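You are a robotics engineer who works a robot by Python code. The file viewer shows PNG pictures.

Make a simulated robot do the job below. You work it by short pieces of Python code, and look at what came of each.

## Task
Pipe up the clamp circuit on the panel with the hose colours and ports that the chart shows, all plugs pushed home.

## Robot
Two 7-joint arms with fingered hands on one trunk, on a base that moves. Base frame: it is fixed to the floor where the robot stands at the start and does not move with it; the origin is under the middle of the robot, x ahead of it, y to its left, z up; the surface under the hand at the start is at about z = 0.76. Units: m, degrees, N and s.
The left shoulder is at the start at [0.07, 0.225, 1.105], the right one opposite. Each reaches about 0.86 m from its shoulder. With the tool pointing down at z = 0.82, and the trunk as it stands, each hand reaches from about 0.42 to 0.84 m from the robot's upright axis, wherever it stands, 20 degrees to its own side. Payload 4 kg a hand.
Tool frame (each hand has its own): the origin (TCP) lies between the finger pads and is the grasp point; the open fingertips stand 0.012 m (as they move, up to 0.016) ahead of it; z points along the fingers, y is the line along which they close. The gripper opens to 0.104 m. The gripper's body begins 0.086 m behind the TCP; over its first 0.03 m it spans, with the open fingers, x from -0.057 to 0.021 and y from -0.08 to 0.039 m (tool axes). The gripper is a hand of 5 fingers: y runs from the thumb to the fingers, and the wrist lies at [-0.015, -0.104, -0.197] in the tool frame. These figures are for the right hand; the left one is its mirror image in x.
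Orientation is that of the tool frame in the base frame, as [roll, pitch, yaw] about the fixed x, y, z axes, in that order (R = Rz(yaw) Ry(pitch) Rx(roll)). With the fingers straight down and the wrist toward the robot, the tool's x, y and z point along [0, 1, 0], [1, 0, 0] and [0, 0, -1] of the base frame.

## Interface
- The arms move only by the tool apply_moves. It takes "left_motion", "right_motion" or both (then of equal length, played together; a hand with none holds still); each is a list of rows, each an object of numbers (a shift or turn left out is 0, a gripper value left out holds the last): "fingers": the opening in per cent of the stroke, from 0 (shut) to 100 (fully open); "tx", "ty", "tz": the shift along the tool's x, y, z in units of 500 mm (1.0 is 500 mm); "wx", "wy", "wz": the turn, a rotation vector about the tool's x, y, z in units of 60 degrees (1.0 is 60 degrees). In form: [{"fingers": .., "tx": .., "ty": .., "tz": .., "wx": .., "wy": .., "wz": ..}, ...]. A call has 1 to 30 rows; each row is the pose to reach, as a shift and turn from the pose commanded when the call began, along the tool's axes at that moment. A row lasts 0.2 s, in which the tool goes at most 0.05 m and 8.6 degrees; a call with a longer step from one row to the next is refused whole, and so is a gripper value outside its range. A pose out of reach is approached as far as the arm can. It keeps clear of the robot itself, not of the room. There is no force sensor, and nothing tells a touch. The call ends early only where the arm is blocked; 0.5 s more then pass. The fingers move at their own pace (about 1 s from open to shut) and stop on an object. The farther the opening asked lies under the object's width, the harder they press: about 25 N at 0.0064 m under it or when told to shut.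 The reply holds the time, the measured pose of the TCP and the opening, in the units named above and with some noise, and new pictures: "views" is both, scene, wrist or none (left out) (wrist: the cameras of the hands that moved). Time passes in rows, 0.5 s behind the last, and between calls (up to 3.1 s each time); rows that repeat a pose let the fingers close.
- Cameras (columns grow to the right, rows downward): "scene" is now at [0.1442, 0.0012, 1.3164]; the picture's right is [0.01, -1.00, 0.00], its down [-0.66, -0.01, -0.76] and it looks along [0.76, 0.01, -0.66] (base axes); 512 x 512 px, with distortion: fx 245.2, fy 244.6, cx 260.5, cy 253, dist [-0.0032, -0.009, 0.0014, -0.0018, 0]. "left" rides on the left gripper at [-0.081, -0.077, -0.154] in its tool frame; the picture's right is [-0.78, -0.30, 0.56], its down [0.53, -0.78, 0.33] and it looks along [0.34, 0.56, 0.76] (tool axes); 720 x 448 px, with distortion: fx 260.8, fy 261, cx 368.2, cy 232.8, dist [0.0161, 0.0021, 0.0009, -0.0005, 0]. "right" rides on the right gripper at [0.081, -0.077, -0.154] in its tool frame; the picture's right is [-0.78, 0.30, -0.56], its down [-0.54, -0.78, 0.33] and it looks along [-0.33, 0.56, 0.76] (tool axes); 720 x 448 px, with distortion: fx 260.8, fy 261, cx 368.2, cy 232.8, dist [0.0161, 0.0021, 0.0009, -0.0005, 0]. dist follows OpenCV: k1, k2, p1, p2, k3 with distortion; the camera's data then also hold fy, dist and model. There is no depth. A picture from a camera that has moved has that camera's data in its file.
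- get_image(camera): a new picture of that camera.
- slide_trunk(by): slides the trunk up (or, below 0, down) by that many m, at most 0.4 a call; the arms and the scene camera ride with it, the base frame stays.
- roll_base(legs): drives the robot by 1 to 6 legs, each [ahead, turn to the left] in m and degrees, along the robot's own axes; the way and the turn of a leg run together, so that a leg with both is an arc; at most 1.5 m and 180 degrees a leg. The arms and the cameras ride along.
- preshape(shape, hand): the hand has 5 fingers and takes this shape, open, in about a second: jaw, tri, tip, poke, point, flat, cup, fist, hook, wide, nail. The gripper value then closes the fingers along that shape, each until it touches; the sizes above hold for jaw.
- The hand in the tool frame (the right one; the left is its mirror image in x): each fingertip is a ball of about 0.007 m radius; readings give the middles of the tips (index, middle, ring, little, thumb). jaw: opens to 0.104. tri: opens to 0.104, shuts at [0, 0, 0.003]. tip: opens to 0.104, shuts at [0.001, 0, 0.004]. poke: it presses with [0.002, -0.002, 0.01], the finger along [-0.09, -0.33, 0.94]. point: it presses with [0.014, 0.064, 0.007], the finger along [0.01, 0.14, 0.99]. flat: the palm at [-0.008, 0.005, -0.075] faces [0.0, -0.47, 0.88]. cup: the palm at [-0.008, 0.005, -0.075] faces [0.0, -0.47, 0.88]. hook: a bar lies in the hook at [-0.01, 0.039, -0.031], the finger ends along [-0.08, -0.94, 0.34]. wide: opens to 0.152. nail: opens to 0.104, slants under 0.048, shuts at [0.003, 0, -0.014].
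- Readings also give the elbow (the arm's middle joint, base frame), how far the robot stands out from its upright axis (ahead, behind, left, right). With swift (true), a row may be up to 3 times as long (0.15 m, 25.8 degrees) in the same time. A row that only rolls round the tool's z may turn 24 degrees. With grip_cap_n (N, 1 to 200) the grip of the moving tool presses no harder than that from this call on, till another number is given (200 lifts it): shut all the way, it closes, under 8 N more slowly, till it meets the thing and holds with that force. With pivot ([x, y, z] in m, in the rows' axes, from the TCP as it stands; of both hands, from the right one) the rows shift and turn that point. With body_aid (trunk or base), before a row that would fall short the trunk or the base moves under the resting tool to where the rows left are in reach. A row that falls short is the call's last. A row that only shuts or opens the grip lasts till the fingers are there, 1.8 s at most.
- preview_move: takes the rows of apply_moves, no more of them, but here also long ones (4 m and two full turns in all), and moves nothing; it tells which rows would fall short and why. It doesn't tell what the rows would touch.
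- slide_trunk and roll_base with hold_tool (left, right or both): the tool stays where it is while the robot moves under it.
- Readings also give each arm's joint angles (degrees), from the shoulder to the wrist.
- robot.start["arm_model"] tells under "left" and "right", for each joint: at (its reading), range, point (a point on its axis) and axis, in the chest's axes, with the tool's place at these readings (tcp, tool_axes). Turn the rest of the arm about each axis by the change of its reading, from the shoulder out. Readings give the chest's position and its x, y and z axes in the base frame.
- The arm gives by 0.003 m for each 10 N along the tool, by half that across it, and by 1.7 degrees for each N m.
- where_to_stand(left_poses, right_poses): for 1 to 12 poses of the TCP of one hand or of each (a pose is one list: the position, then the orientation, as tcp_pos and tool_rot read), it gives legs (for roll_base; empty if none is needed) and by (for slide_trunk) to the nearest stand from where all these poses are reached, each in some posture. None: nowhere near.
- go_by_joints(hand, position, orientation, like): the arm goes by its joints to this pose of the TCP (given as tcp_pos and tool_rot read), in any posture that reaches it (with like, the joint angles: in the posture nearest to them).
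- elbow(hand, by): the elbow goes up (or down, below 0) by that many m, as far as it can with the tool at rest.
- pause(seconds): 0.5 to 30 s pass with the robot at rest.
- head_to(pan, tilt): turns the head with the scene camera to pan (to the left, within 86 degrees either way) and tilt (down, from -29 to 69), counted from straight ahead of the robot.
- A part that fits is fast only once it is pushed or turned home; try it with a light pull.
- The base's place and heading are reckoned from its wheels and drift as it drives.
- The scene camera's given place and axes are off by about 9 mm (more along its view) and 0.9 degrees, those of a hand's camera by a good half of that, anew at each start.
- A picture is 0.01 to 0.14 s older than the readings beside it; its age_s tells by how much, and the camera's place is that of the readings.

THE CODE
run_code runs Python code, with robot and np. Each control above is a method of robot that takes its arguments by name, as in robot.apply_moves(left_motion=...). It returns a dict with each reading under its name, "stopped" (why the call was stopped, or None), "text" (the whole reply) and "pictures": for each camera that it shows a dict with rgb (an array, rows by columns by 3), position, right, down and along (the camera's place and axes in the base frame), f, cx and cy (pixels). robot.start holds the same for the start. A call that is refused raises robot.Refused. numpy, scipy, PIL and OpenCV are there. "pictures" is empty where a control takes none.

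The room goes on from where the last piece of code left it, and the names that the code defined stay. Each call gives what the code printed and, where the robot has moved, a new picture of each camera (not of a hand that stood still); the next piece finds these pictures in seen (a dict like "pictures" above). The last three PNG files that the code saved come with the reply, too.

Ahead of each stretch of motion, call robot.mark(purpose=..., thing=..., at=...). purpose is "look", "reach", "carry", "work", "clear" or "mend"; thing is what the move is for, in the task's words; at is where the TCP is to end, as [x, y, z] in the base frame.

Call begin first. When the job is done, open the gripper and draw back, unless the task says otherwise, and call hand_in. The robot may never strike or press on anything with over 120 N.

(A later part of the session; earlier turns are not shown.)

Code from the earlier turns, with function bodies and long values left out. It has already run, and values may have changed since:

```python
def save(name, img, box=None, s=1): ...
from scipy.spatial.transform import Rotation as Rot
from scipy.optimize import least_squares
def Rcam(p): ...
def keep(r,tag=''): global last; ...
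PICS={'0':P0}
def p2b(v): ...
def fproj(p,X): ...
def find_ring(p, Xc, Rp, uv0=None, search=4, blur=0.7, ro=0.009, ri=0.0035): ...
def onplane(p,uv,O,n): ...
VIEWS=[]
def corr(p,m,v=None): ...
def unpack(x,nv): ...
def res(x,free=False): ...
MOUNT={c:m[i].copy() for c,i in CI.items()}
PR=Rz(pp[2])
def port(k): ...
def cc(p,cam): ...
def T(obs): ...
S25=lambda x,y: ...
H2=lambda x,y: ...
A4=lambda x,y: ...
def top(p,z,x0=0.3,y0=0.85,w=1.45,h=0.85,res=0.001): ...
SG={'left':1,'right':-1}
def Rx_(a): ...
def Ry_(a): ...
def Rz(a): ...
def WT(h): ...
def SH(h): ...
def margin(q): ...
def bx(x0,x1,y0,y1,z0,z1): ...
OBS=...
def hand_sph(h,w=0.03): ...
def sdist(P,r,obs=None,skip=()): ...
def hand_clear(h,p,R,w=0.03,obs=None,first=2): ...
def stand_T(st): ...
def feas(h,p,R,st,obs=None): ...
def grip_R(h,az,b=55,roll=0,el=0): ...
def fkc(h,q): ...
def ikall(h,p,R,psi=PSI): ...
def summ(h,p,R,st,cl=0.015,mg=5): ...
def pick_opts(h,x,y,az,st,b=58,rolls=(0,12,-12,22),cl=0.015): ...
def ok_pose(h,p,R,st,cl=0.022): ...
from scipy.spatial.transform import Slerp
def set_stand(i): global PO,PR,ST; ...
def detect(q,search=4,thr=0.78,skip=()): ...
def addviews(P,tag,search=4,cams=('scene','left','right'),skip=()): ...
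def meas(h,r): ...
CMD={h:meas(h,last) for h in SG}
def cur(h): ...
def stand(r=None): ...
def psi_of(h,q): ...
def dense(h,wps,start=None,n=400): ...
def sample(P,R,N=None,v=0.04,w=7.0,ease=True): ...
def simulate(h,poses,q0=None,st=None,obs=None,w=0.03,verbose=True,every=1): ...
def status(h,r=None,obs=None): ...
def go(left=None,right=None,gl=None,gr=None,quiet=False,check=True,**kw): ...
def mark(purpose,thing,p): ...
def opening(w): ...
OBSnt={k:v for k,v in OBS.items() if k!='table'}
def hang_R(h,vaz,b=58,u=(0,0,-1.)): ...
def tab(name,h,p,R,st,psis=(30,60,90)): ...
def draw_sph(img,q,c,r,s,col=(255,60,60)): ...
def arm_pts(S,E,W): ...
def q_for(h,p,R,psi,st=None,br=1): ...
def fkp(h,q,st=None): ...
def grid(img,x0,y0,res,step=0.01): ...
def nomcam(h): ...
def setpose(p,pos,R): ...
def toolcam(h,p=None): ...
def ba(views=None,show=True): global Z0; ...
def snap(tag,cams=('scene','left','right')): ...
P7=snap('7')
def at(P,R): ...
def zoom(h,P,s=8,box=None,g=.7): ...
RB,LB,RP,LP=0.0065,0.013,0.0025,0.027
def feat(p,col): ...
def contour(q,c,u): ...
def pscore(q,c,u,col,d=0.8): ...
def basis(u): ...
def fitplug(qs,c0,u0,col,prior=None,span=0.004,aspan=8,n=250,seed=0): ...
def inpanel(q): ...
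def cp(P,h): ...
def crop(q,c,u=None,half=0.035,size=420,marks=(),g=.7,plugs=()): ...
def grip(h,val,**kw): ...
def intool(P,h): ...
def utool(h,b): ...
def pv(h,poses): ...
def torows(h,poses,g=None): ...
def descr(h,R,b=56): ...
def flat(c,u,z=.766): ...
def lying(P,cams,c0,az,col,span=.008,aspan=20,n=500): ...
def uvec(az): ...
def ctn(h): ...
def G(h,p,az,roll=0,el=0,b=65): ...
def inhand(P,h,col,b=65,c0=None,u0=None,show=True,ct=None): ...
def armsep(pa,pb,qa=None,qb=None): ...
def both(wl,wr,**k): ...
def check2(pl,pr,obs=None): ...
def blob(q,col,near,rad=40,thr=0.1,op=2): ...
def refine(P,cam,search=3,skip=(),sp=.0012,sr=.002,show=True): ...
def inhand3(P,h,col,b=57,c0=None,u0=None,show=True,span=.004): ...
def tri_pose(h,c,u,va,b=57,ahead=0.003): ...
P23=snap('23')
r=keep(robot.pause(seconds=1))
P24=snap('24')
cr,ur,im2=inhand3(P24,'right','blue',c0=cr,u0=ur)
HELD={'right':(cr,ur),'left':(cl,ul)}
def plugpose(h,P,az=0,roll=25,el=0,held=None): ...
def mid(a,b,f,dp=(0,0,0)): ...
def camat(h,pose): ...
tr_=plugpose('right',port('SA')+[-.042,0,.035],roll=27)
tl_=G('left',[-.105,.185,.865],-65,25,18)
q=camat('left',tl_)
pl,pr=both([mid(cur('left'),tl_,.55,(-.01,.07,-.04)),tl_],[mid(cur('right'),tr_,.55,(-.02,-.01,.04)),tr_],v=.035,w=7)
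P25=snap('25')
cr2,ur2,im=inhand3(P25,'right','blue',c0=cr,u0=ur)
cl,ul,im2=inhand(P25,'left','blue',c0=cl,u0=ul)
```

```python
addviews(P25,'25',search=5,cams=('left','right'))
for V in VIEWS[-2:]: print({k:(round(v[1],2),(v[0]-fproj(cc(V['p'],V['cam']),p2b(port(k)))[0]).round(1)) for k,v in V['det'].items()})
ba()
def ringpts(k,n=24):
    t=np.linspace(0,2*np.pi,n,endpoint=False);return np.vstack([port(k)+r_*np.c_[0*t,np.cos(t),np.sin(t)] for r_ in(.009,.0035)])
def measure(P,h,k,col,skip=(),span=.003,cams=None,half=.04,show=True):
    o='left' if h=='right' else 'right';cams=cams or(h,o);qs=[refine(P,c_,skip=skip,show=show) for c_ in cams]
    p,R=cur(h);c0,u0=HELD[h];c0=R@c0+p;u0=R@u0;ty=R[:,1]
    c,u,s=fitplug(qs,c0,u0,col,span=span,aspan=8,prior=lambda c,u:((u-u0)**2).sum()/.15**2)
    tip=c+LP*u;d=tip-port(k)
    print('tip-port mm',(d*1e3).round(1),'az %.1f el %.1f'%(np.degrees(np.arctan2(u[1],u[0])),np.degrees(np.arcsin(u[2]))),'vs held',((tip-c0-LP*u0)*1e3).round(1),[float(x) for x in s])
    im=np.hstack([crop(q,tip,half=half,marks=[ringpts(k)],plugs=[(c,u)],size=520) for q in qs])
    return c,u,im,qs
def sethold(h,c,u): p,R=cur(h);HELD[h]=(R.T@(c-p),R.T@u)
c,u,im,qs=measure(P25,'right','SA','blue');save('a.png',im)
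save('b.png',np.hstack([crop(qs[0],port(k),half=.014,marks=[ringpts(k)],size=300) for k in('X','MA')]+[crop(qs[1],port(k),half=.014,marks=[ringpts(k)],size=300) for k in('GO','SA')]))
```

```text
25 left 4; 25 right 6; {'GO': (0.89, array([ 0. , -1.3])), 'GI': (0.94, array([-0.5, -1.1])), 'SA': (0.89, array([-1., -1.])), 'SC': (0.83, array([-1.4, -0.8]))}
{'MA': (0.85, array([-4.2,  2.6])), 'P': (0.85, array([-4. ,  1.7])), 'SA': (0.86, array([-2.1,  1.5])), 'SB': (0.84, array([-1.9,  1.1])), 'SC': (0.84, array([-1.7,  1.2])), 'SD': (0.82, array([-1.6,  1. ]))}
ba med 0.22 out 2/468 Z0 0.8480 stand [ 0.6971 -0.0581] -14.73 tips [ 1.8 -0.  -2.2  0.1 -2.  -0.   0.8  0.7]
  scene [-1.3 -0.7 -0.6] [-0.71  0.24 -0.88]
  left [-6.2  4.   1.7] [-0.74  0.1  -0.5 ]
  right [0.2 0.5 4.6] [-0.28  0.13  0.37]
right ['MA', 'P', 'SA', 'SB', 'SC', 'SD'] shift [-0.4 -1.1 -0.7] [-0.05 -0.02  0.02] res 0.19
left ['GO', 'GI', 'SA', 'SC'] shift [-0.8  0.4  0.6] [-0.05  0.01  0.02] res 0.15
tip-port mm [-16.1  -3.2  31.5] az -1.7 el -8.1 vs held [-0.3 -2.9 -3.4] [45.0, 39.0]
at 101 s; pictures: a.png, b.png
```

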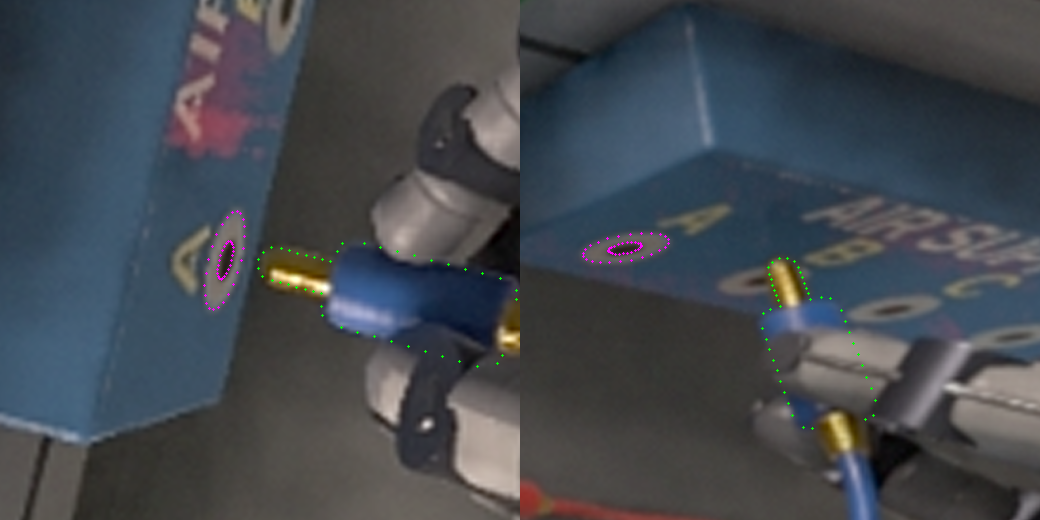

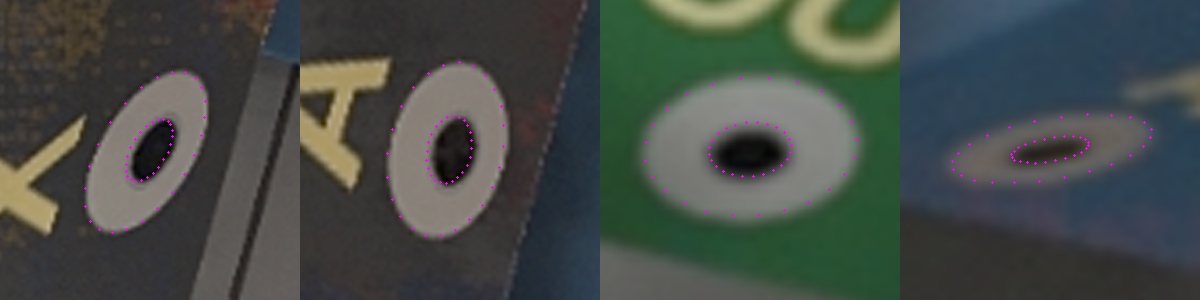

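```python
def contour(q,c,u):
    w=q['position']-c;w=w/np.linalg.norm(w);n=np.cross(u,w);n/=np.linalg.norm(n);m=np.cross(n,u);P=[];N=[];K=[]
    for sg in(1,-1):
        for s in np.linspace(-.011,.011,9): P.append(c+u*s+sg*RB*n);N.append(sg*n);K.append(0)
        for s in np.linspace(.0155,.024,7): P.append(c+u*s+sg*RP*n);N.append(sg*n);K.append(1)
        for s,r_ in((-.0155,.0037),(-.017,.0035),(-.0185,.0033),(-.02,.0031)): P.append(c+u*s+sg*r_*n);N.append(sg*n);K.append(1)
    up=u-w*(u@w);up/=np.linalg.norm(up)
    for a in np.linspace(-1.1,1.1,5): d=np.cos(a)*up+np.sin(a)*n;P.append(c+u*(LP-RP)+RP*d);N.append(d);K.append(1)
    sf=-np.sign(u@w)
    for sg in(1,-1):
        for a in(-1.0,-.7,.7,1.0): P.append(c+sg*u*LB+RB*(np.sin(a)*n+np.cos(a)*m*sg*sf));N.append(sg*up);K.append(0)
    P=np.array(P);ok=np.ones(len(P),bool)
    return P,np.array(N),np.array(K)
c,u,im,qs=measure(P25,'right','SA','blue',show=False);sethold('right',c,u);print(HELD['right'])
tg=plugpose('right',port('SA')+[-LP-.004,0,0],roll=27)
pr=sample(*dense('right',[tg]),v=.015,w=4);simulate('right',pr,every=9)
go(right=pr)
P26=snap('26');c,u,im,qs=measure(P26,'right','SA','blue',half=.03);save('a.png',im)
```

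```text
tip-port mm [-15.9  -3.   31.5] az -0.5 el -7.6 vs held [-0.1 -2.7 -3.3] [55.0, 45.0]
(array([0.0031, 0.    , 0.0049]), array([0.7187, 0.0274, 0.6948]))
0 [-0.047 -0.027  0.881] q [  79.    4. -120.   81. -130.   74.   28.] psi 108 mg 27 arm 56 hand 45 chart step 2
4 [-0.037 -0.025  0.849] q [  73.    2. -123.   76. -140.   72.   34.] psi 108 mg 24 arm 29 hand 28 chart step 1
right at [-0.0366 -0.0247  0.8491] err [-0.1 -1.   0.3] [-0.2 -0.2  0. ] q [  72.    2. -122.   76. -141.   73.   33.] psi 106 arm 27 chart w 0.0045 z 1.302 t 102.3
right ['MA', 'P', 'SB', 'SC', 'SD'] shift [-0.5 -0.4 -0.6] [-0.05 -0.08  0.01] res 0.09
left ['GO', 'GI', 'SB', 'SD'] shift [-0.9  0.6  0.6] [-0.07  0.01  0.02] res 0.11
tip-port mm [-3.8  1.1 -0.5] az 0.0 el -0.7 vs held [ 0.2  1.1 -0.5] [46.0, 43.0]
at 102 s; pictures: scene, right, a.png
```

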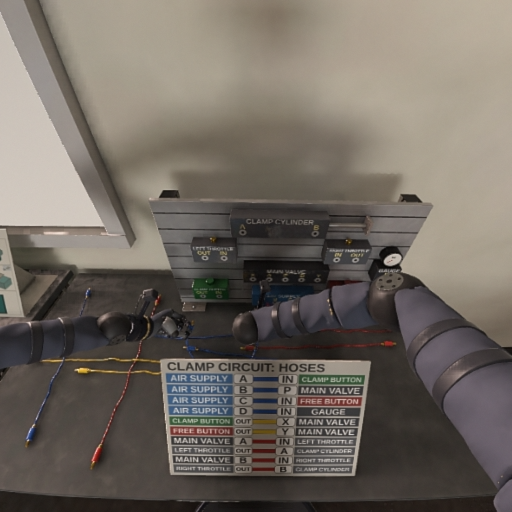

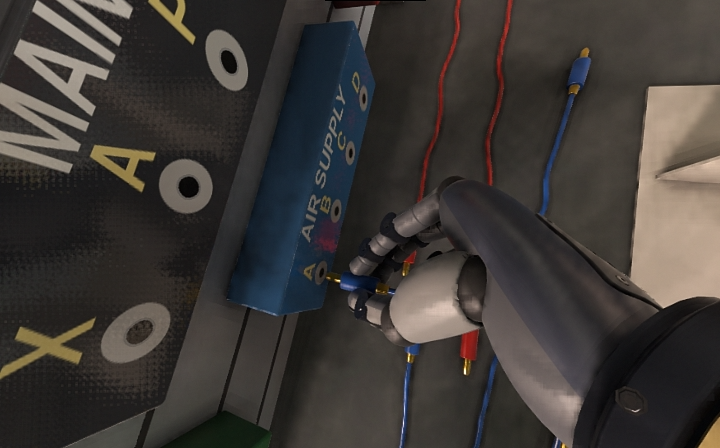

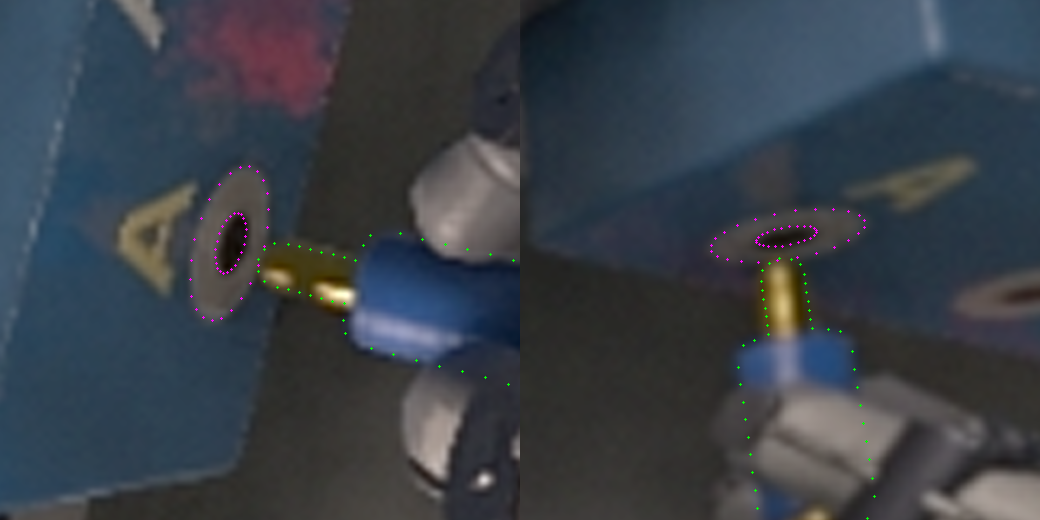

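```python
def along_x(h,c,u,k,depths,fix=True):
    """poses that put the tip on the port's axis at the given depths"""
    p,R=cur(h);d=c+LP*u-port(k)
    return [(p+np.array([z-d[0],-d[1]*fix,-d[2]*fix]),R) for z in depths]
mark('work','blue plug into air supply A',port('SA')+[-.016,0,0])
go(right=along_x('right',c,u,'SA',[-.003,-.002,0,.002,.0045,.007]))
print(last['right_fingertips'])
P27=snap('27');cr2,ur2,im0=inhand3(P27,'right','blue',c0=HELD['right'][0],u0=HELD['right'][1],span=.002)
c,u,im,qs=measure(P27,'right','SA','blue',half=.03,skip=('SA',));save('a.png',im)
```

```text
right at [-0.0258 -0.0258  0.8497] err [-1.4 -1.4  0.7] [-0.1 -0.   0.1] q [  72.    2. -121.   74. -140.   72.   31.] psi 106 arm 34 chart w 0.0045 z 1.303 t 103.7
[[0.0085, 0.0083, 0.0037], [-0.0091, 0.0073, 0.0052], [-0.0252, -0.0056, -0.0633], [-0.0358, -0.006, -0.0691], [0.0, -0.0143, 0.0029]]
right in hand c [ 1.8 -1.9  6.4] b 45.0 yaw 1.5 tip px [326.  275.6] centre px [359.6 283.6] 42.0
right ['SB', 'SC', 'SD'] shift [-0.9 -0.4 -0.4] [-0.02  0.03  0.01] res 0.06
left ['GO', 'GI', 'SB', 'SD'] shift [-1.2  0.4  0. ] [-0.07  0.02  0.04] res 0.08
tip-port mm [ 5.   0.5 -1.6] az 0.5 el -2.7 vs held [-1.8  1.6 -2.1] [42.0, 32.0]
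at 104 s; pictures: scene, right, a.png
```

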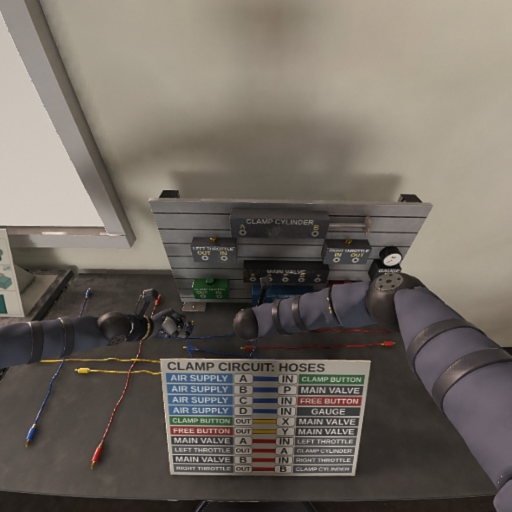

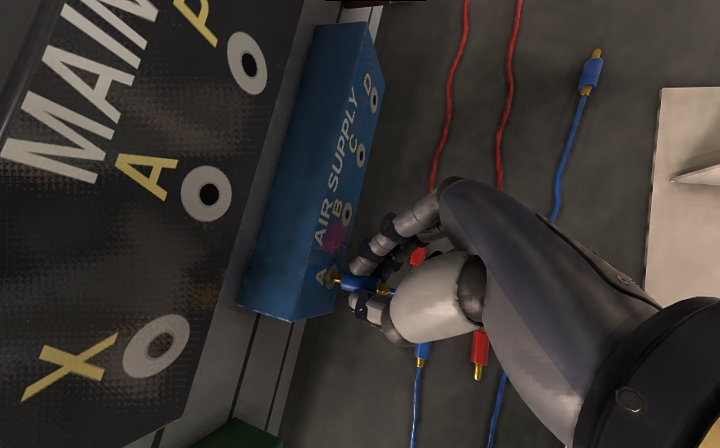

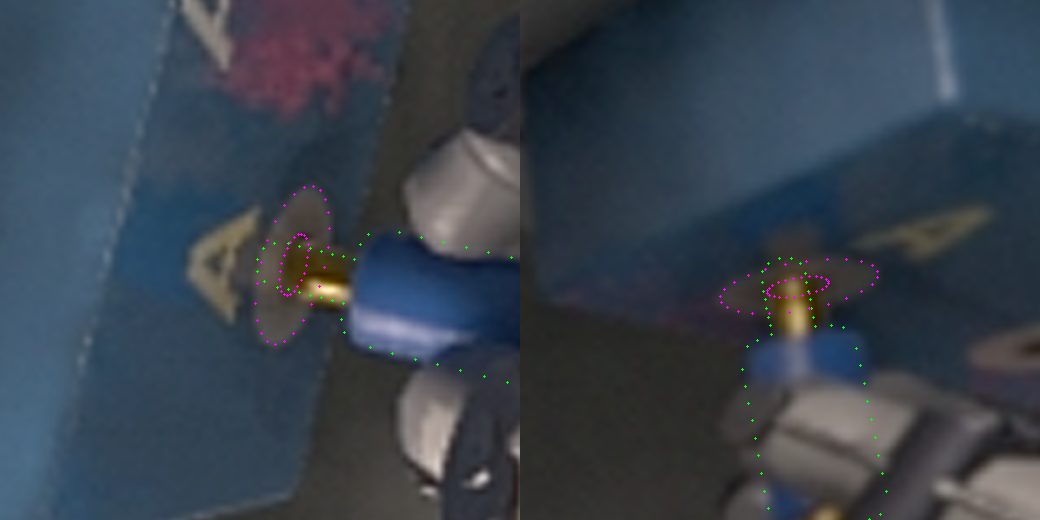

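```python
p,R=cur('right');go(right=[(p+[d,0,0],R) for d in(.002,.0045,.007,.0095,.0115)])
print(last['right_fingertips'],last['right_grip_width'])
P28=snap('28');cr2,ur2,im0=inhand3(P28,'right','blue',c0=HELD['right'][0],u0=HELD['right'][1],span=.003)
def seated(P,k,col,cams,half=.03,size=520,show=False):
    """gap between the plug's shoulder and the port's face, plug taken on the port's axis"""
    qs=[refine(P,c_,skip=(k,),show=show) for c_ in cams];u=np.array([1.,0,0]);gs=np.arange(-.002,.016,.00025)
    S=np.array([[pscore(q,port(k)-[LB+g,0,0],u,col) for g in gs] for q in qs]);g=gs[S.sum(0).argmax()]
    print(k,'gap mm %.1f'%(g*1e3),'per view',(gs[S.argmax(1)]*1e3).round(1))
    return np.hstack([crop(q,port(k)-[.008,0,0],half=half,marks=[ringpts(k)[:24]],plugs=[(port(k)-[LB,0,0],u)],size=size) for q in qs])
save('a.png',seated(P28,'SA','blue',('right','left')))
```

```text
right at [-0.0143 -0.0258  0.8497] err [-3.9 -1.7  1.6] [-0.2  0.1 -0. ] q [  72.    2. -121.   71. -140.   70.   30.] psi 106 arm 41 chart w 0.0046 z 1.303 t 105.2
[[0.0085, 0.0083, 0.0037], [-0.0087, 0.0066, 0.0051], [-0.025, -0.0055, -0.0641], [-0.0358, -0.006, -0.0691], [-0.0003, -0.014, 0.0026]] 0.0046
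right in hand c [-0.5 -2.   3.4] b 51.5 yaw -1.0 tip px [328.8 275.9] centre px [364.5 284.4] 36.0
SA gap mm 2.3 per view [1.3 4.5]
at 105 s; pictures: scene, right, a.png
```

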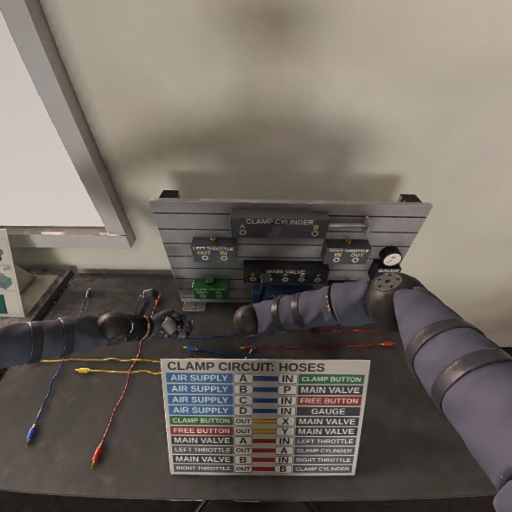

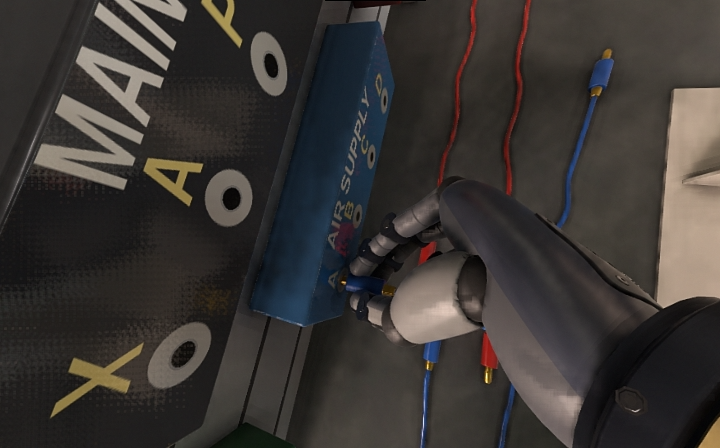

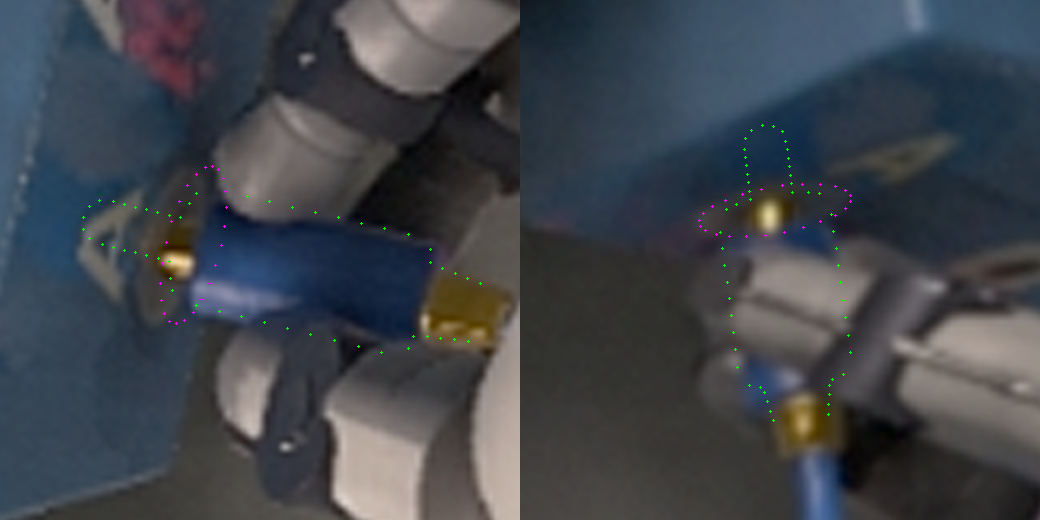

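```python
def refine(P,cam,search=5,skip=(),sp=.0015,sr=.002,show=True):
    p=P[cam];det=detect(cc(p,cam),search,thr=0.8,skip=skip)
    if len(det)<1:
        print(cam,'no rings');return cp(P,cam)
    Xs=p2b(np.array([port(k) for k in det]));uv=np.array([d[0] for d in det.values()])
    f=lambda v:np.r_[v/np.array([sp]*3+[sr]*3),((fproj(corr(p,MOUNT[cam],v),Xs)-uv)/0.2).ravel()]
    s=least_squares(f,np.zeros(6),x_scale=.001,loss='soft_l1',f_scale=2)
    if show: print(cam,' '.join(det),'shift',(s.x[:3]@PR*1e3).round(1),np.degrees(s.x[3:]@PR).round(2),'res',np.abs(s.fun[6:]*.2).max().round(2))
    p['_det']=det;return inpanel(corr(p,MOUNT[cam],s.x))
im0=seated(P28,'SA','blue',('right','left'),size=400,show=True)
p,R=cur('right');go(right=[(p+[d,0,0],R) for d in(-.002,-.004,-.006,-.007)])
P29=snap('29');cr2,ur2,_=inhand3(P29,'right','blue',c0=cr2,u0=ur2,span=.003)
save('a.png',np.vstack([im0,seated(P29,'SA','blue',('right','left'),size=400,show=True)]))
```

```text
right SB SC SD shift [-2.2 -0.4 -0.3] [-0.02  0.04  0.03] res 0.07
left GO GI SC shift [-1.4  0.3  0. ] [-0.05  0.02  0.03] res 0.07
SA gap mm 3.8 per view [3.5 4.5]
right at [-0.0213 -0.0258  0.8497] err [ 0.5 -1.9  0.8] [-0.2 -0.3 -0.1] q [  72.    2. -121.   72. -140.   71.   30.] psi 106 arm 39 chart w 0.0036 z 1.303 t 106.9
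right in hand c [ 1.7 -2.2  4.2] b 53.6 yaw -1.4 tip px [325.4 274.5] centre px [361.3 283.4] 31.0
right MA P SB SC SD shift [-0.4 -0.5 -0.6] [-0.01 -0.06  0.03] res 0.3
left GO GI SB SC SD shift [-0.5  0.6 -0.2] [-0.03  0.01  0.04] res 0.34
SA gap mm 3.5 per view [3.3 3.8]
at 107 s; pictures: scene, a.png
```

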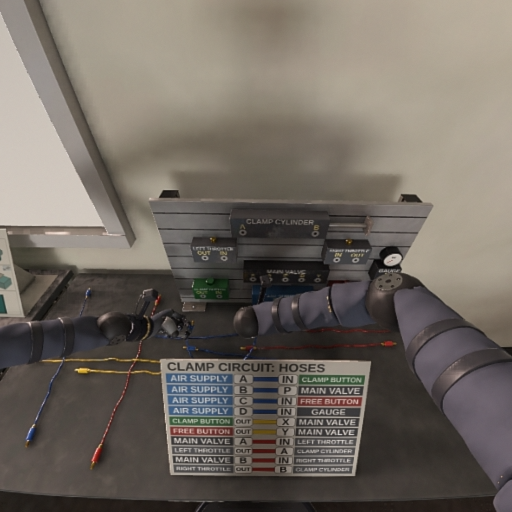

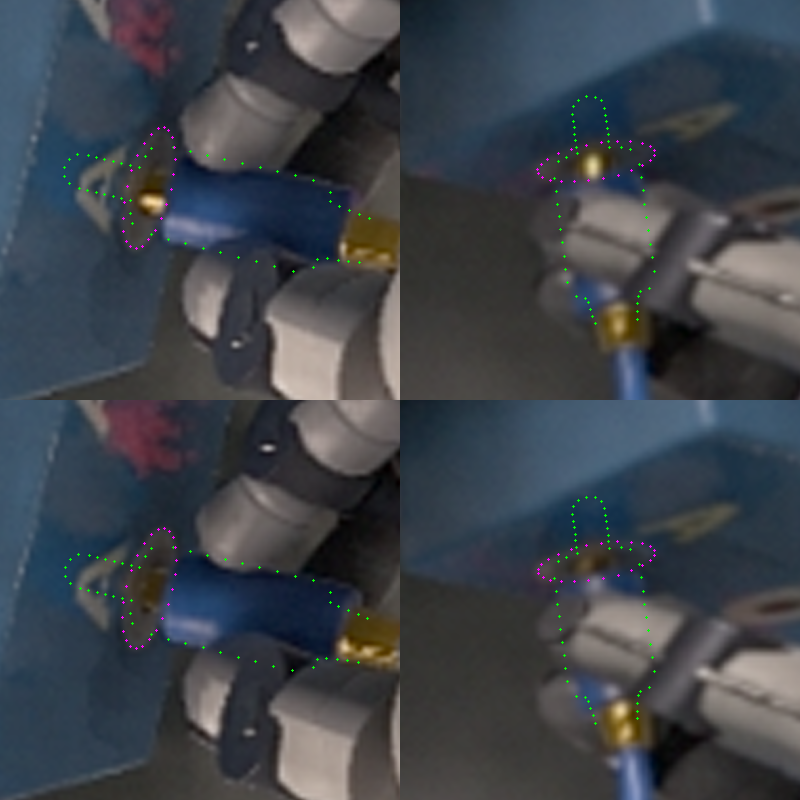

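```python
p,R=cur('right');go(right=[(p+[d,0,0],R) for d in(-.002,-.004)])
P30=snap('30');cr2,ur2,_=inhand3(P30,'right','blue',c0=cr2,u0=ur2,span=.003)
save('a.png',seated(P30,'SA','blue',('right','left'),size=400,show=True))
```

```text
right at [-0.0253 -0.0258  0.8497] err [ 0.7 -2.1  1.4] [-0.1 -0.2 -0.1] q [  72.    2. -121.   73. -141.   71.   31.] psi 106 arm 37 chart w 0.0036 z 1.303 t 107.6
right in hand c [ 3.7 -2.2  5.3] b 55.7 yaw -3.3 tip px [321.9 274. ] centre px [358.3 282.4] 35.0
right MA P SB SC SD shift [ 0.3 -0.4 -0.9] [-0.02 -0.11  0.04] res 0.14
left GO GI SB SC SD shift [-0.4  0.6 -0.4] [-0.06  0.01  0.03] res 0.27
SA gap mm 4.8 per view [4.8 5. ]
at 108 s; pictures: scene, a.png
```

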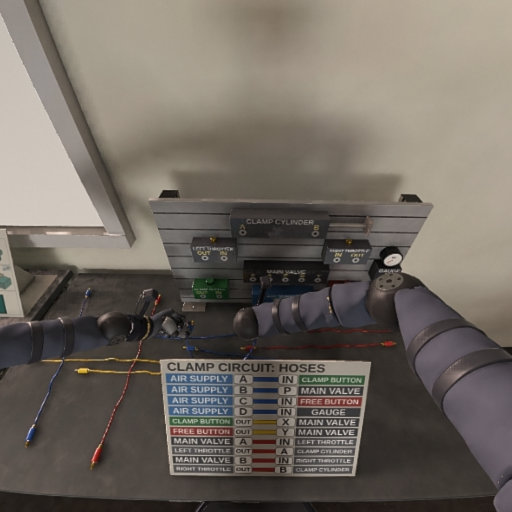

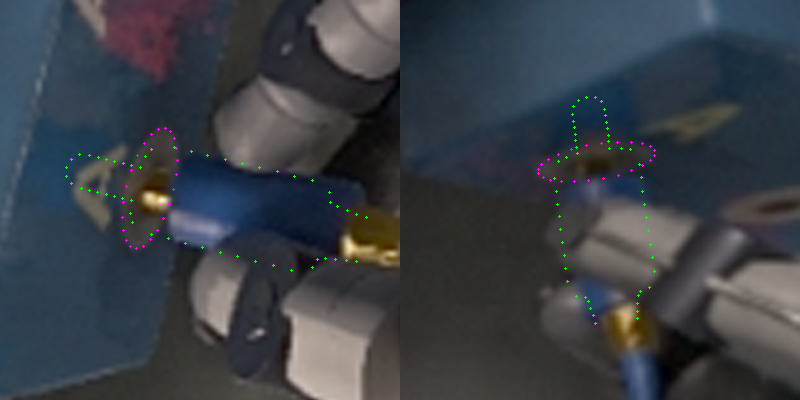

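```python
def inport(P,k,col,cams,g0=.004,size=400,half=.03):
    qs=[refine(P,c_,skip=(k,),show=False) for c_ in cams];K=port(k)
    def prior(c,u):
        t=(K[0]+.002-c[0])/u[0];return (((c+t*u-K)[1:])**2).sum()/.0005**2
    c,u,s=fitplug(qs,K-[LB+g0,0,0],[1,0,0],col,prior=prior,span=.002,aspan=5,n=150)
    print(k,'gap %.1f az %.1f el %.1f centre off'%((K[0]-c[0]-LB)*1e3,np.degrees(np.arctan2(u[1],u[0])),np.degrees(np.arcsin(u[2]))),((c-K)[1:]*1e3).round(1),[float(x) for x in s])
    return c,u,np.hstack([crop(q,K-[.012,0,0],half=half,marks=[ringpts(k)[:24]],plugs=[(c,u)],size=size) for q in qs])
c,u,_=inport(P30,'SA','blue',('right','left'),.005)
p,R=cur('right');ft=np.array(last['right_fingertips']);print('ball middle',((R@np.array([0,-.002,.004])+p-port('SA'))*1e3).round(1),descr('right',R,46))
mark('work','blue plug into air supply A',port('SA')+[-.016,0,0])
go(right=[(p,R)]*2+[(p+[-.001,0,0],R),(p+[-.002,0,-.001],R)],gr=opening(.02))
P31=snap('31');c,u,im=inport(P31,'SA','blue',('right','left'),.005);save('a.png',im);print(last['right_fingertips'])
p,R=cur('right');print('plug in tool',((R.T@(c-p))*1e3).round(1),R.T@u)
```

```text
SA gap 4.8 az 1.0 el -3.0 centre off [-0.6  0.9] [33.0, 22.0]
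ball middle [-22.6   1.3   0. ] az 1 el 1 roll 27
right at [-0.0273 -0.0258  0.8487] err [ 0.2 -1.3  2. ] [-0.1 -0.2 -0.1] q [  72.    2. -121.   74. -141.   72.   31.] psi 106 arm 34 chart w 0.0182 z 1.303 t 110.2
SA gap 4.7 az 0.1 el 0.9 centre off [-0.4 -0.3] [41.0, 22.0]
[[0.0094, 0.0167, 0.0043], [-0.0089, 0.0171, 0.004], [-0.0247, -0.0069, -0.0556], [-0.0377, -0.0088, -0.0616], [-0.0006, -0.0178, 0.0034]]
plug in tool [ 5.9 -0.5  7.8] [0.7278 0.0185 0.6855]
at 110 s; pictures: scene, right, a.png
```

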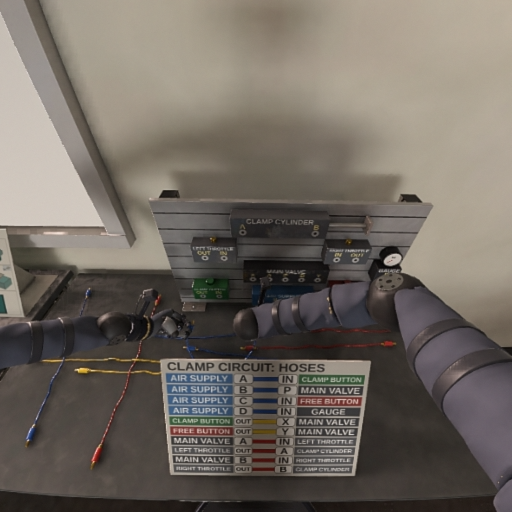

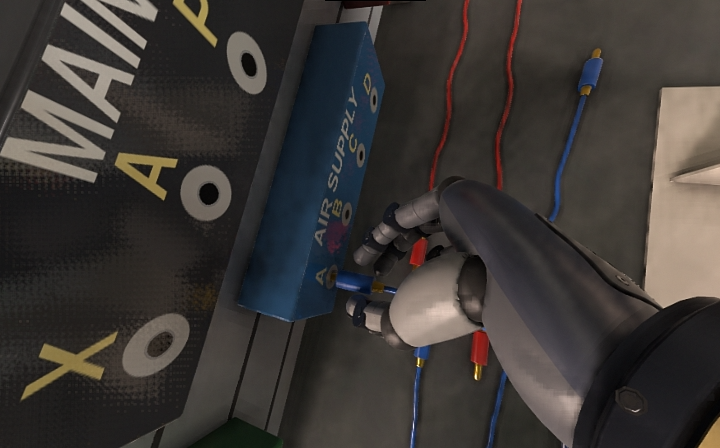

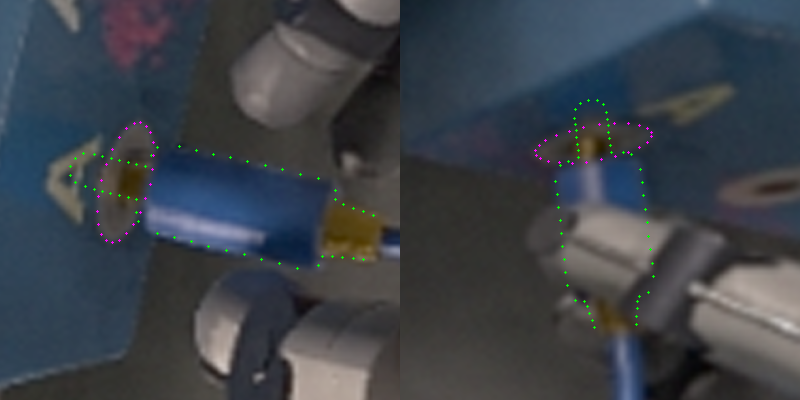

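```python
r=keep(robot.apply_moves(right_motion=[{'fingers':0}]*3,grip_cap_n=12));print(r['right_grip_width'],r['right_fingertips'],r['time'])
P32=snap('32');c,u,im0=inport(P32,'SA','blue',('right','left'),.005)
p,R=cur('right');go(right=[(p+[d,0,0],R) for d in(.002,.005,.008,.0105,.012)]);print(last['right_fingertips'])
P33=snap('33');c,u,im=inport(P33,'SA','blue',('right','left'),.002);save('a.png',np.vstack([im0,im]))
```

```text
0.0057 [[0.0095, 0.0089, 0.0039], [-0.0102, 0.0098, 0.0034], [-0.0256, -0.0054, -0.0641], [-0.0354, -0.0064, -0.0689], [0.0011, -0.0112, 0.0027]] 112.1
SA gap 5.1 az 2.4 el 2.6 centre off [-1.2 -1. ] [35.0, 25.0]
right at [-0.0153 -0.0258  0.8487] err [-7.9 -1.2  2.9] [-0.2  0.1 -0. ] q [  72.    2. -121.   72. -140.   71.   30.] psi 106 arm 37 chart w 0.0058 z 1.303 t 113.4
[[0.0098, 0.007, 0.003], [-0.0105, 0.0114, 0.0033], [-0.0267, -0.0037, -0.0662], [-0.0374, -0.0051, -0.07], [-0.0032, -0.011, 0.0032]]
right no rings
SA gap 4.6 az 3.1 el 2.6 centre off [-0.7 -1. ] [21.0, 27.0]
at 113 s; pictures: scene, right, a.png
```

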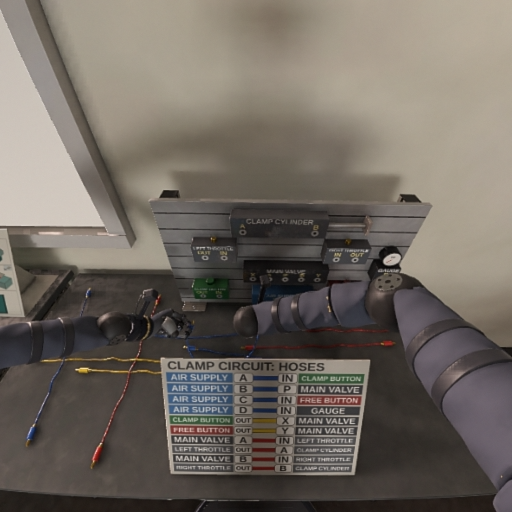

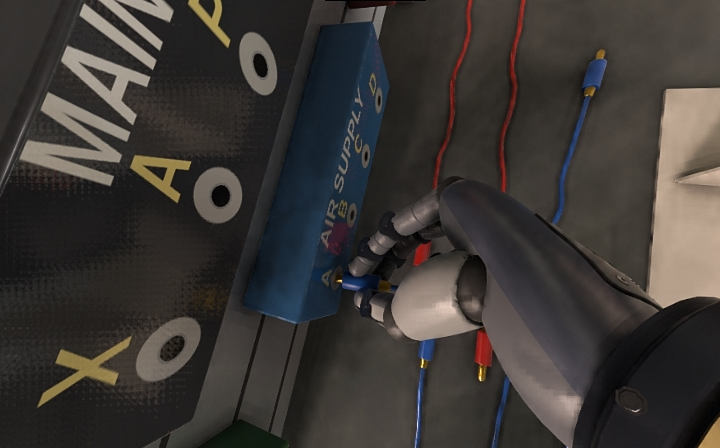

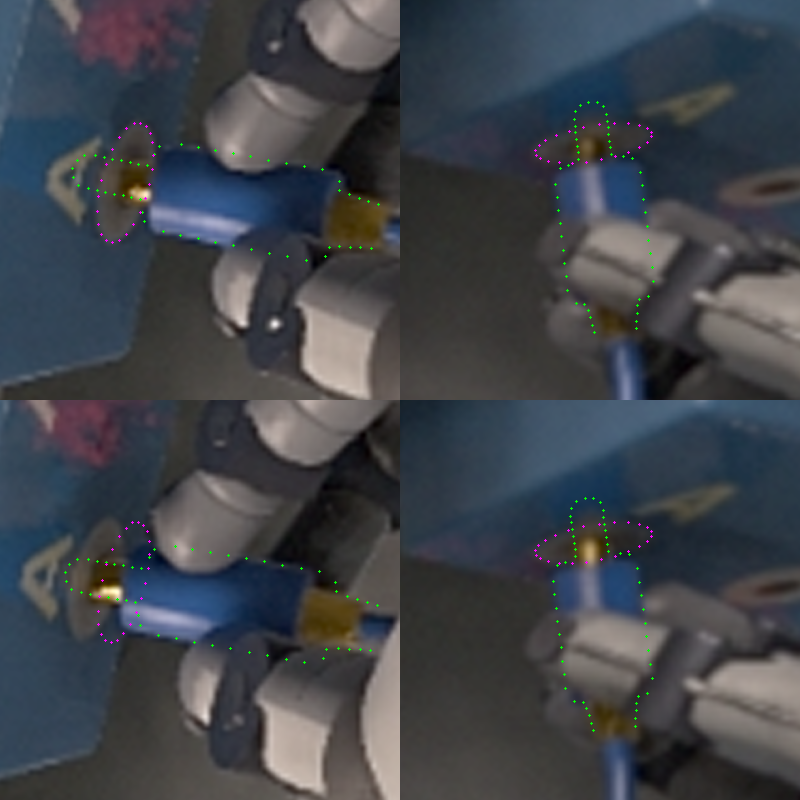

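```python
def snap(tag,cams=('scene','left','right')):
    out={}
    for c in cams:
        p=robot.get_image(camera=c)['pictures'][c]
        if c in SG:
            t,R=nomcam(c);pc,Rc=CMD[c];pm,Rm=meas(c,last);w=0.3 if np.linalg.norm(pm-pc)<0.0025 else 0.0
            pos=w*(pc+Rc@t)+(0.7-w)*(pm+Rm@t)+0.3*p['position'];Rn=Rot.from_matrix([Rc@R,Rm@R,Rcam(p)]).mean().as_matrix()
            if np.linalg.norm(pos-p['position'])<0.006: p=setpose(p,pos,Rn)
            else: print('pose mismatch',c,pos-p['position'])
        out[c]=p
    PICS[tag]=out;return out
p,R=cur('right');p=p+[-.002,0,0]
circ=[(p+[0,.002*np.cos(a),.002*np.sin(a)],R) for a in np.radians(np.arange(45,406,60))]+[(p+[0,.0005,0],R)]
go(right=circ,gr=0,grip_cap_n=7);print(last['right_fingertips'])
P34=snap('34');c,u,im=inport(P34,'SA','blue',('right','left'),.002);save('a.png',im)
```

```text
right at [-0.0173 -0.0253  0.8487] err [-3.5 -2.6  2.5] [-0.2 -0.1 -0.1] q [  72.    2. -121.   72. -140.   71.   30.] psi 106 arm 40 chart w 0.0046 z 1.302 t 115.2
[[0.0092, 0.0071, 0.0039], [-0.0095, 0.01, 0.0041], [-0.0267, -0.0037, -0.0662], [-0.0374, -0.0051, -0.07], [0.0, -0.0124, 0.0031]]
SA gap 4.0 az 1.5 el 1.4 centre off [-0.7 -0.6] [31.0, 27.0]
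at 115 s; pictures: scene, a.png
```

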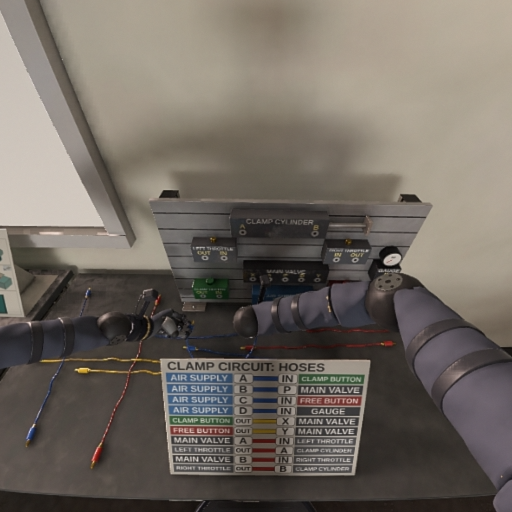

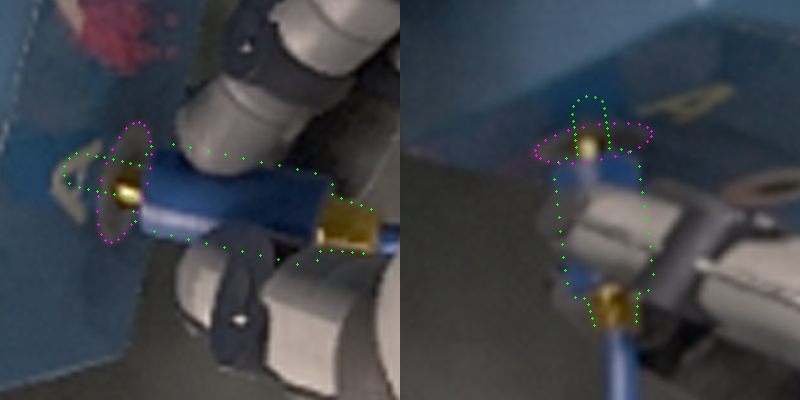

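```python
p,R=cur('right');vv=np.array([0,-np.sin(np.radians(27)),np.cos(np.radians(27))])
print(R@np.array([0.695,0,-.719]),vv)
go(right=[(p,R)]*2+[(p+np.array([d,0.0005,0])-vv*d*.25,R) for d in(.002,.004,.006)],gr=0,grip_cap_n=15);print(last['right_fingertips'])
P35=snap('35');c,u,im=inport(P35,'SA','blue',('right','left'),.002);save('a.png',im)
```

```text
[-0.0001 -0.454   0.891 ] [ 0.    -0.454  0.891]
right at [-0.0113 -0.0241  0.8473] err [-10.1  -3.3   3.2] [-0.2  0.1 -0.1] q [  72.    2. -121.   71. -140.   70.   29.] psi 106 arm 37 chart w 0.0046 z 1.303 t 116.5
[[0.0092, 0.0071, 0.0039], [-0.0089, 0.0105, 0.0034], [-0.025, -0.0037, -0.0648], [-0.0373, -0.0044, -0.0704], [-0.0008, -0.0125, 0.0027]]
SA gap 3.4 az 1.5 el 3.6 centre off [-0.6 -1.3] [27.0, 22.0]
at 116 s; pictures: scene, a.png
```

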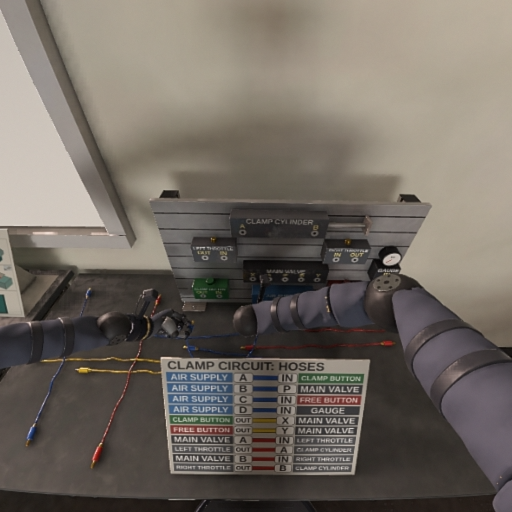

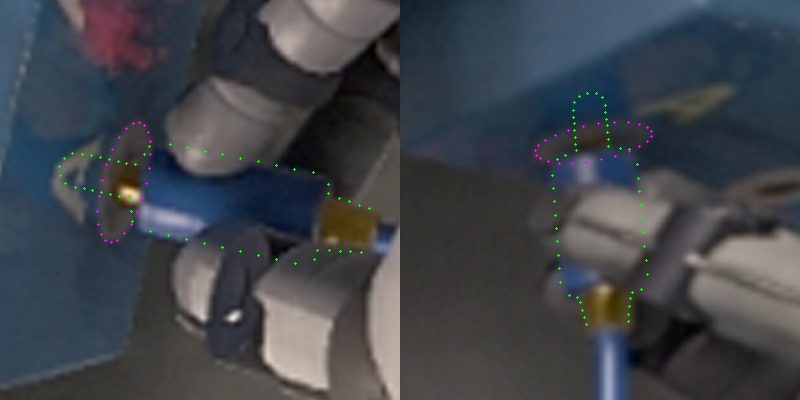

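```python
ims=[]
for i in range(2):
    p,R=cur('right');go(right=[(p+[0,0,.0016],R)]*2)
    P=snap('36');c,u,im=inport(P,'SA','blue',('right','left'),.002);ims.append(im)
save('a.png',np.vstack(ims));print(last['right_fingertips'])
```

```text
right at [-0.0113 -0.0241  0.8489] err [-9.5 -3.   2.2] [-0.1  0.1 -0.1] q [  72.    2. -121.   71. -140.   70.   29.] psi 106 arm 38 chart w 0.0046 z 1.303 t 116.9
SA gap 3.3 az 1.5 el 3.2 centre off [-0.5 -1.1] [28.0, 23.0]
right at [-0.0113 -0.0241  0.8505] err [-5.2 -3.7  1. ] [-0.2  0.  -0.2] q [  72.    2. -121.   71. -140.   70.   29.] psi 106 arm 42 chart w 0.0045 z 1.302 t 117.8
SA gap -2.9 az 3.4 el 0.9 centre off [-0.5 -0.1] [19.0, 13.0]
[[0.0092, 0.0071, 0.0039], [-0.0103, 0.0093, 0.0024], [-0.025, -0.0037, -0.0648], [-0.0373, -0.0044, -0.0704], [-0.001, -0.0104, 0.0024]]
at 118 s; pictures: scene, right, a.png
```

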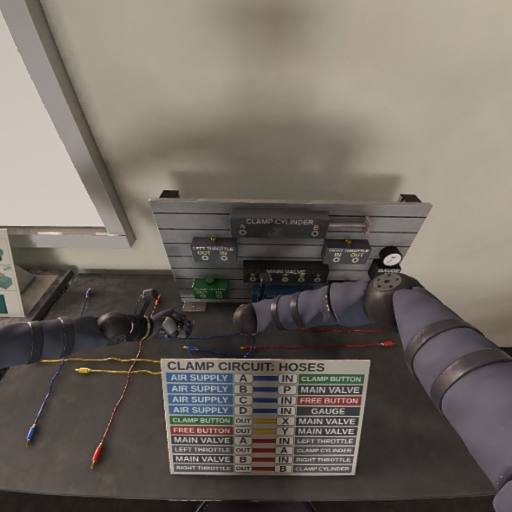

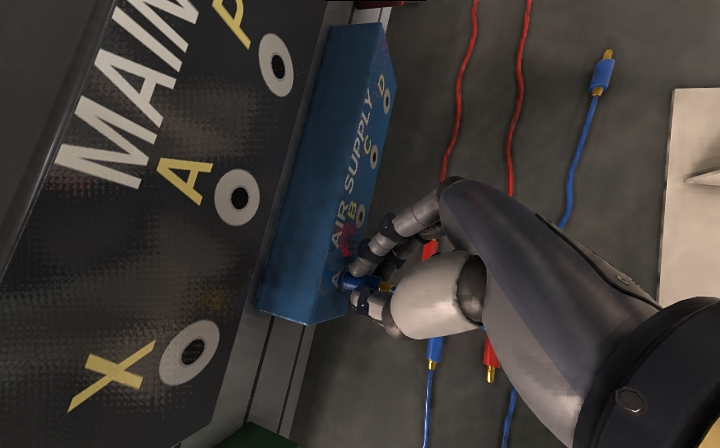

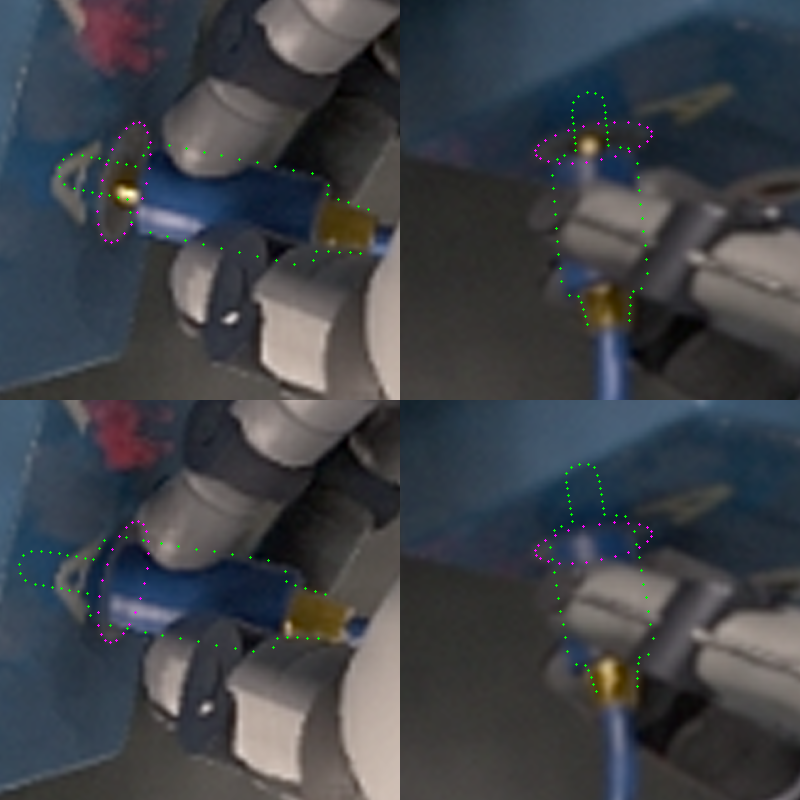

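```python
p,R=cur('right');go(right=[(p+np.array([-.002*i,-.0006*min(i,3),.0003*min(i,3)]),R) for i in(1,2,3,4,5)])
P=snap('37');c,u,im=inport(P,'SA','blue',('right','left'),.000);save('a.png',im);print(last['right_fingertips'])
```

```text
right at [-0.0213 -0.0259  0.8514] err [ 2.7 -1.5  0.8] [-0.2 -0.3 -0. ] q [  72.    2. -121.   72. -140.   71.   30.] psi 106 arm 41 chart w 0.0042 z 1.302 t 119.1
SA gap -2.9 az 3.8 el 0.0 centre off [-0.5  0. ] [15.0, 12.0]
[[0.0092, 0.0071, 0.0039], [-0.0083, 0.0107, 0.0024], [-0.025, -0.0037, -0.0648], [-0.0373, -0.0044, -0.0704], [0.001, -0.0113, 0.0026]]
at 119 s; pictures: scene, a.png
```

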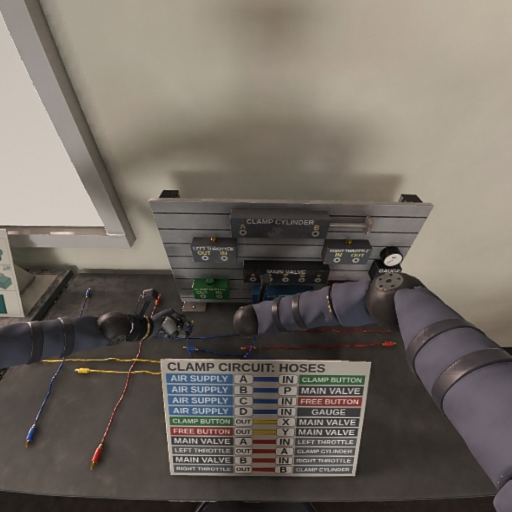

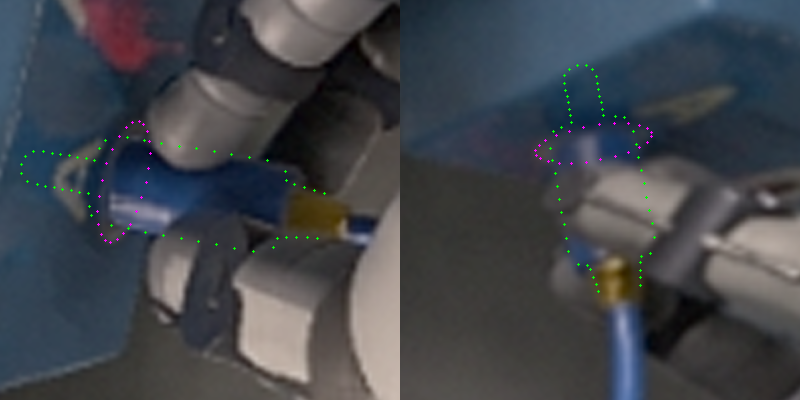

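```python
PLUGGED={'SA':'blue'}
def obs_now():
    o=dict(OBS)
    for k in PLUGGED:
        K=port(k);o['p'+k]=bx(-.036,0,K[1]-.0065,K[1]+.0065,K[2]-.0065,K[2]+.0065)
    return o
def pose_b(h,P,az,roll,el,b=55): R=grip_R(h,az,b,roll,el);return(np.array(P,float),R)
obR=pose_b('right',[-.11,-.085,.905],62,25,15)
q=camat('right',obR);print('obs cam',q['position'],fproj(q,port('GI')),np.linalg.norm(q['position']-port('GI')))
p,R=cur('right');out=[(p+[.002,0,0],R)]*3
pr=out+sample(*dense('right',[(p+np.array([-.012,0,0])+vv*.028,R),obR],start=out[-1]),v=.03)
simulate('right',pr,every=4,obs=obs_now())
mark('clear','blue plug in air supply A',obR[0])
go(right=pr,gr=[None]+[opening(.026)]*(len(pr)-1))
P38=snap('38');q=cp(P38,'left')
save('a.png',np.hstack([crop(refine(P38,'left'),port('SA')-[.013,0,0],half=.03,size=400),crop(refine(P38,'right'),port('SA')-[.013,0,0],half=.03,size=400)]))
seat=G('left',[-.112,.275,.7665],-20,0,0,b=62);print(hand_clear('left',*seat,obs=OBSnt));tab('seat','left',*seat,stand(),psis=(70,90,110))
```

```text
obs cam [-0.1391 -0.1471  1.0775] [[202.3799 226.9653]] 0.352426439219284
0 [-0.019 -0.026  0.851] q [  71.    3. -119.   72. -141.   72.   29.] psi 104 mg 23 arm 40 hand 6 pSA step 2
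4 [-0.032 -0.038  0.875] q [  74.    6. -118.   81. -141.   75.   31.] psi 104 mg 23 arm 40 hand 30 sup step 6
8 [-0.076 -0.067  0.896] q [  81.   22. -127.  103. -159.   63.   25.] psi 112 mg 5 arm 16 hand -7 chart step 5
12 [-0.106 -0.083  0.904] q [  72.   40. -116.  108. -171.   43.   -4.] psi 104 mg -7 arm 10 hand -8 chart step 15
15 [-0.11  -0.085  0.905] q [  58.   46.  -97.  105. -157.   31.  -40.] psi 92 mg 7 arm 11 hand 5 chart step 10
PREVIEW: right hand would fall short: row 11, 12, 13, 14, 15, 16 (row 11: joint 5 at its end (1 is at the shoulder); short by 0.008 m and 5.0 degrees; another posture of the arm reaches the last pose; with body_aid the robot looks for a place from which the rows are in reach)
right fingertips at the last pose, as now bent (base frame): [[0.58, -0.112, 0.907], [0.571, -0.12, 0.893], [0.533, -0.171, 0.926], [0.524, -0.179, 0.922], [0.562, -0.106, 0.909]]
left GO GI SC shift [-1.1  0.2 -0.2] [ 0.02  0.02 -0.01] res 0.08
right X MA P SB SC SD shift [ 0.1  0.2 -1.1] [-0.02 -0.06  0.05] res 0.51
(np.float64(0.0305225194570843), 'chart', np.int64(19))
seat       e 87 h 31 [ 20  39 -60 170  69 -37] c31 | [ 36  42 -86 179  70 -22] c34 | [  54   40 -113 -172   69   -7] c35
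at 119 s; pictures: scene, a.png
```

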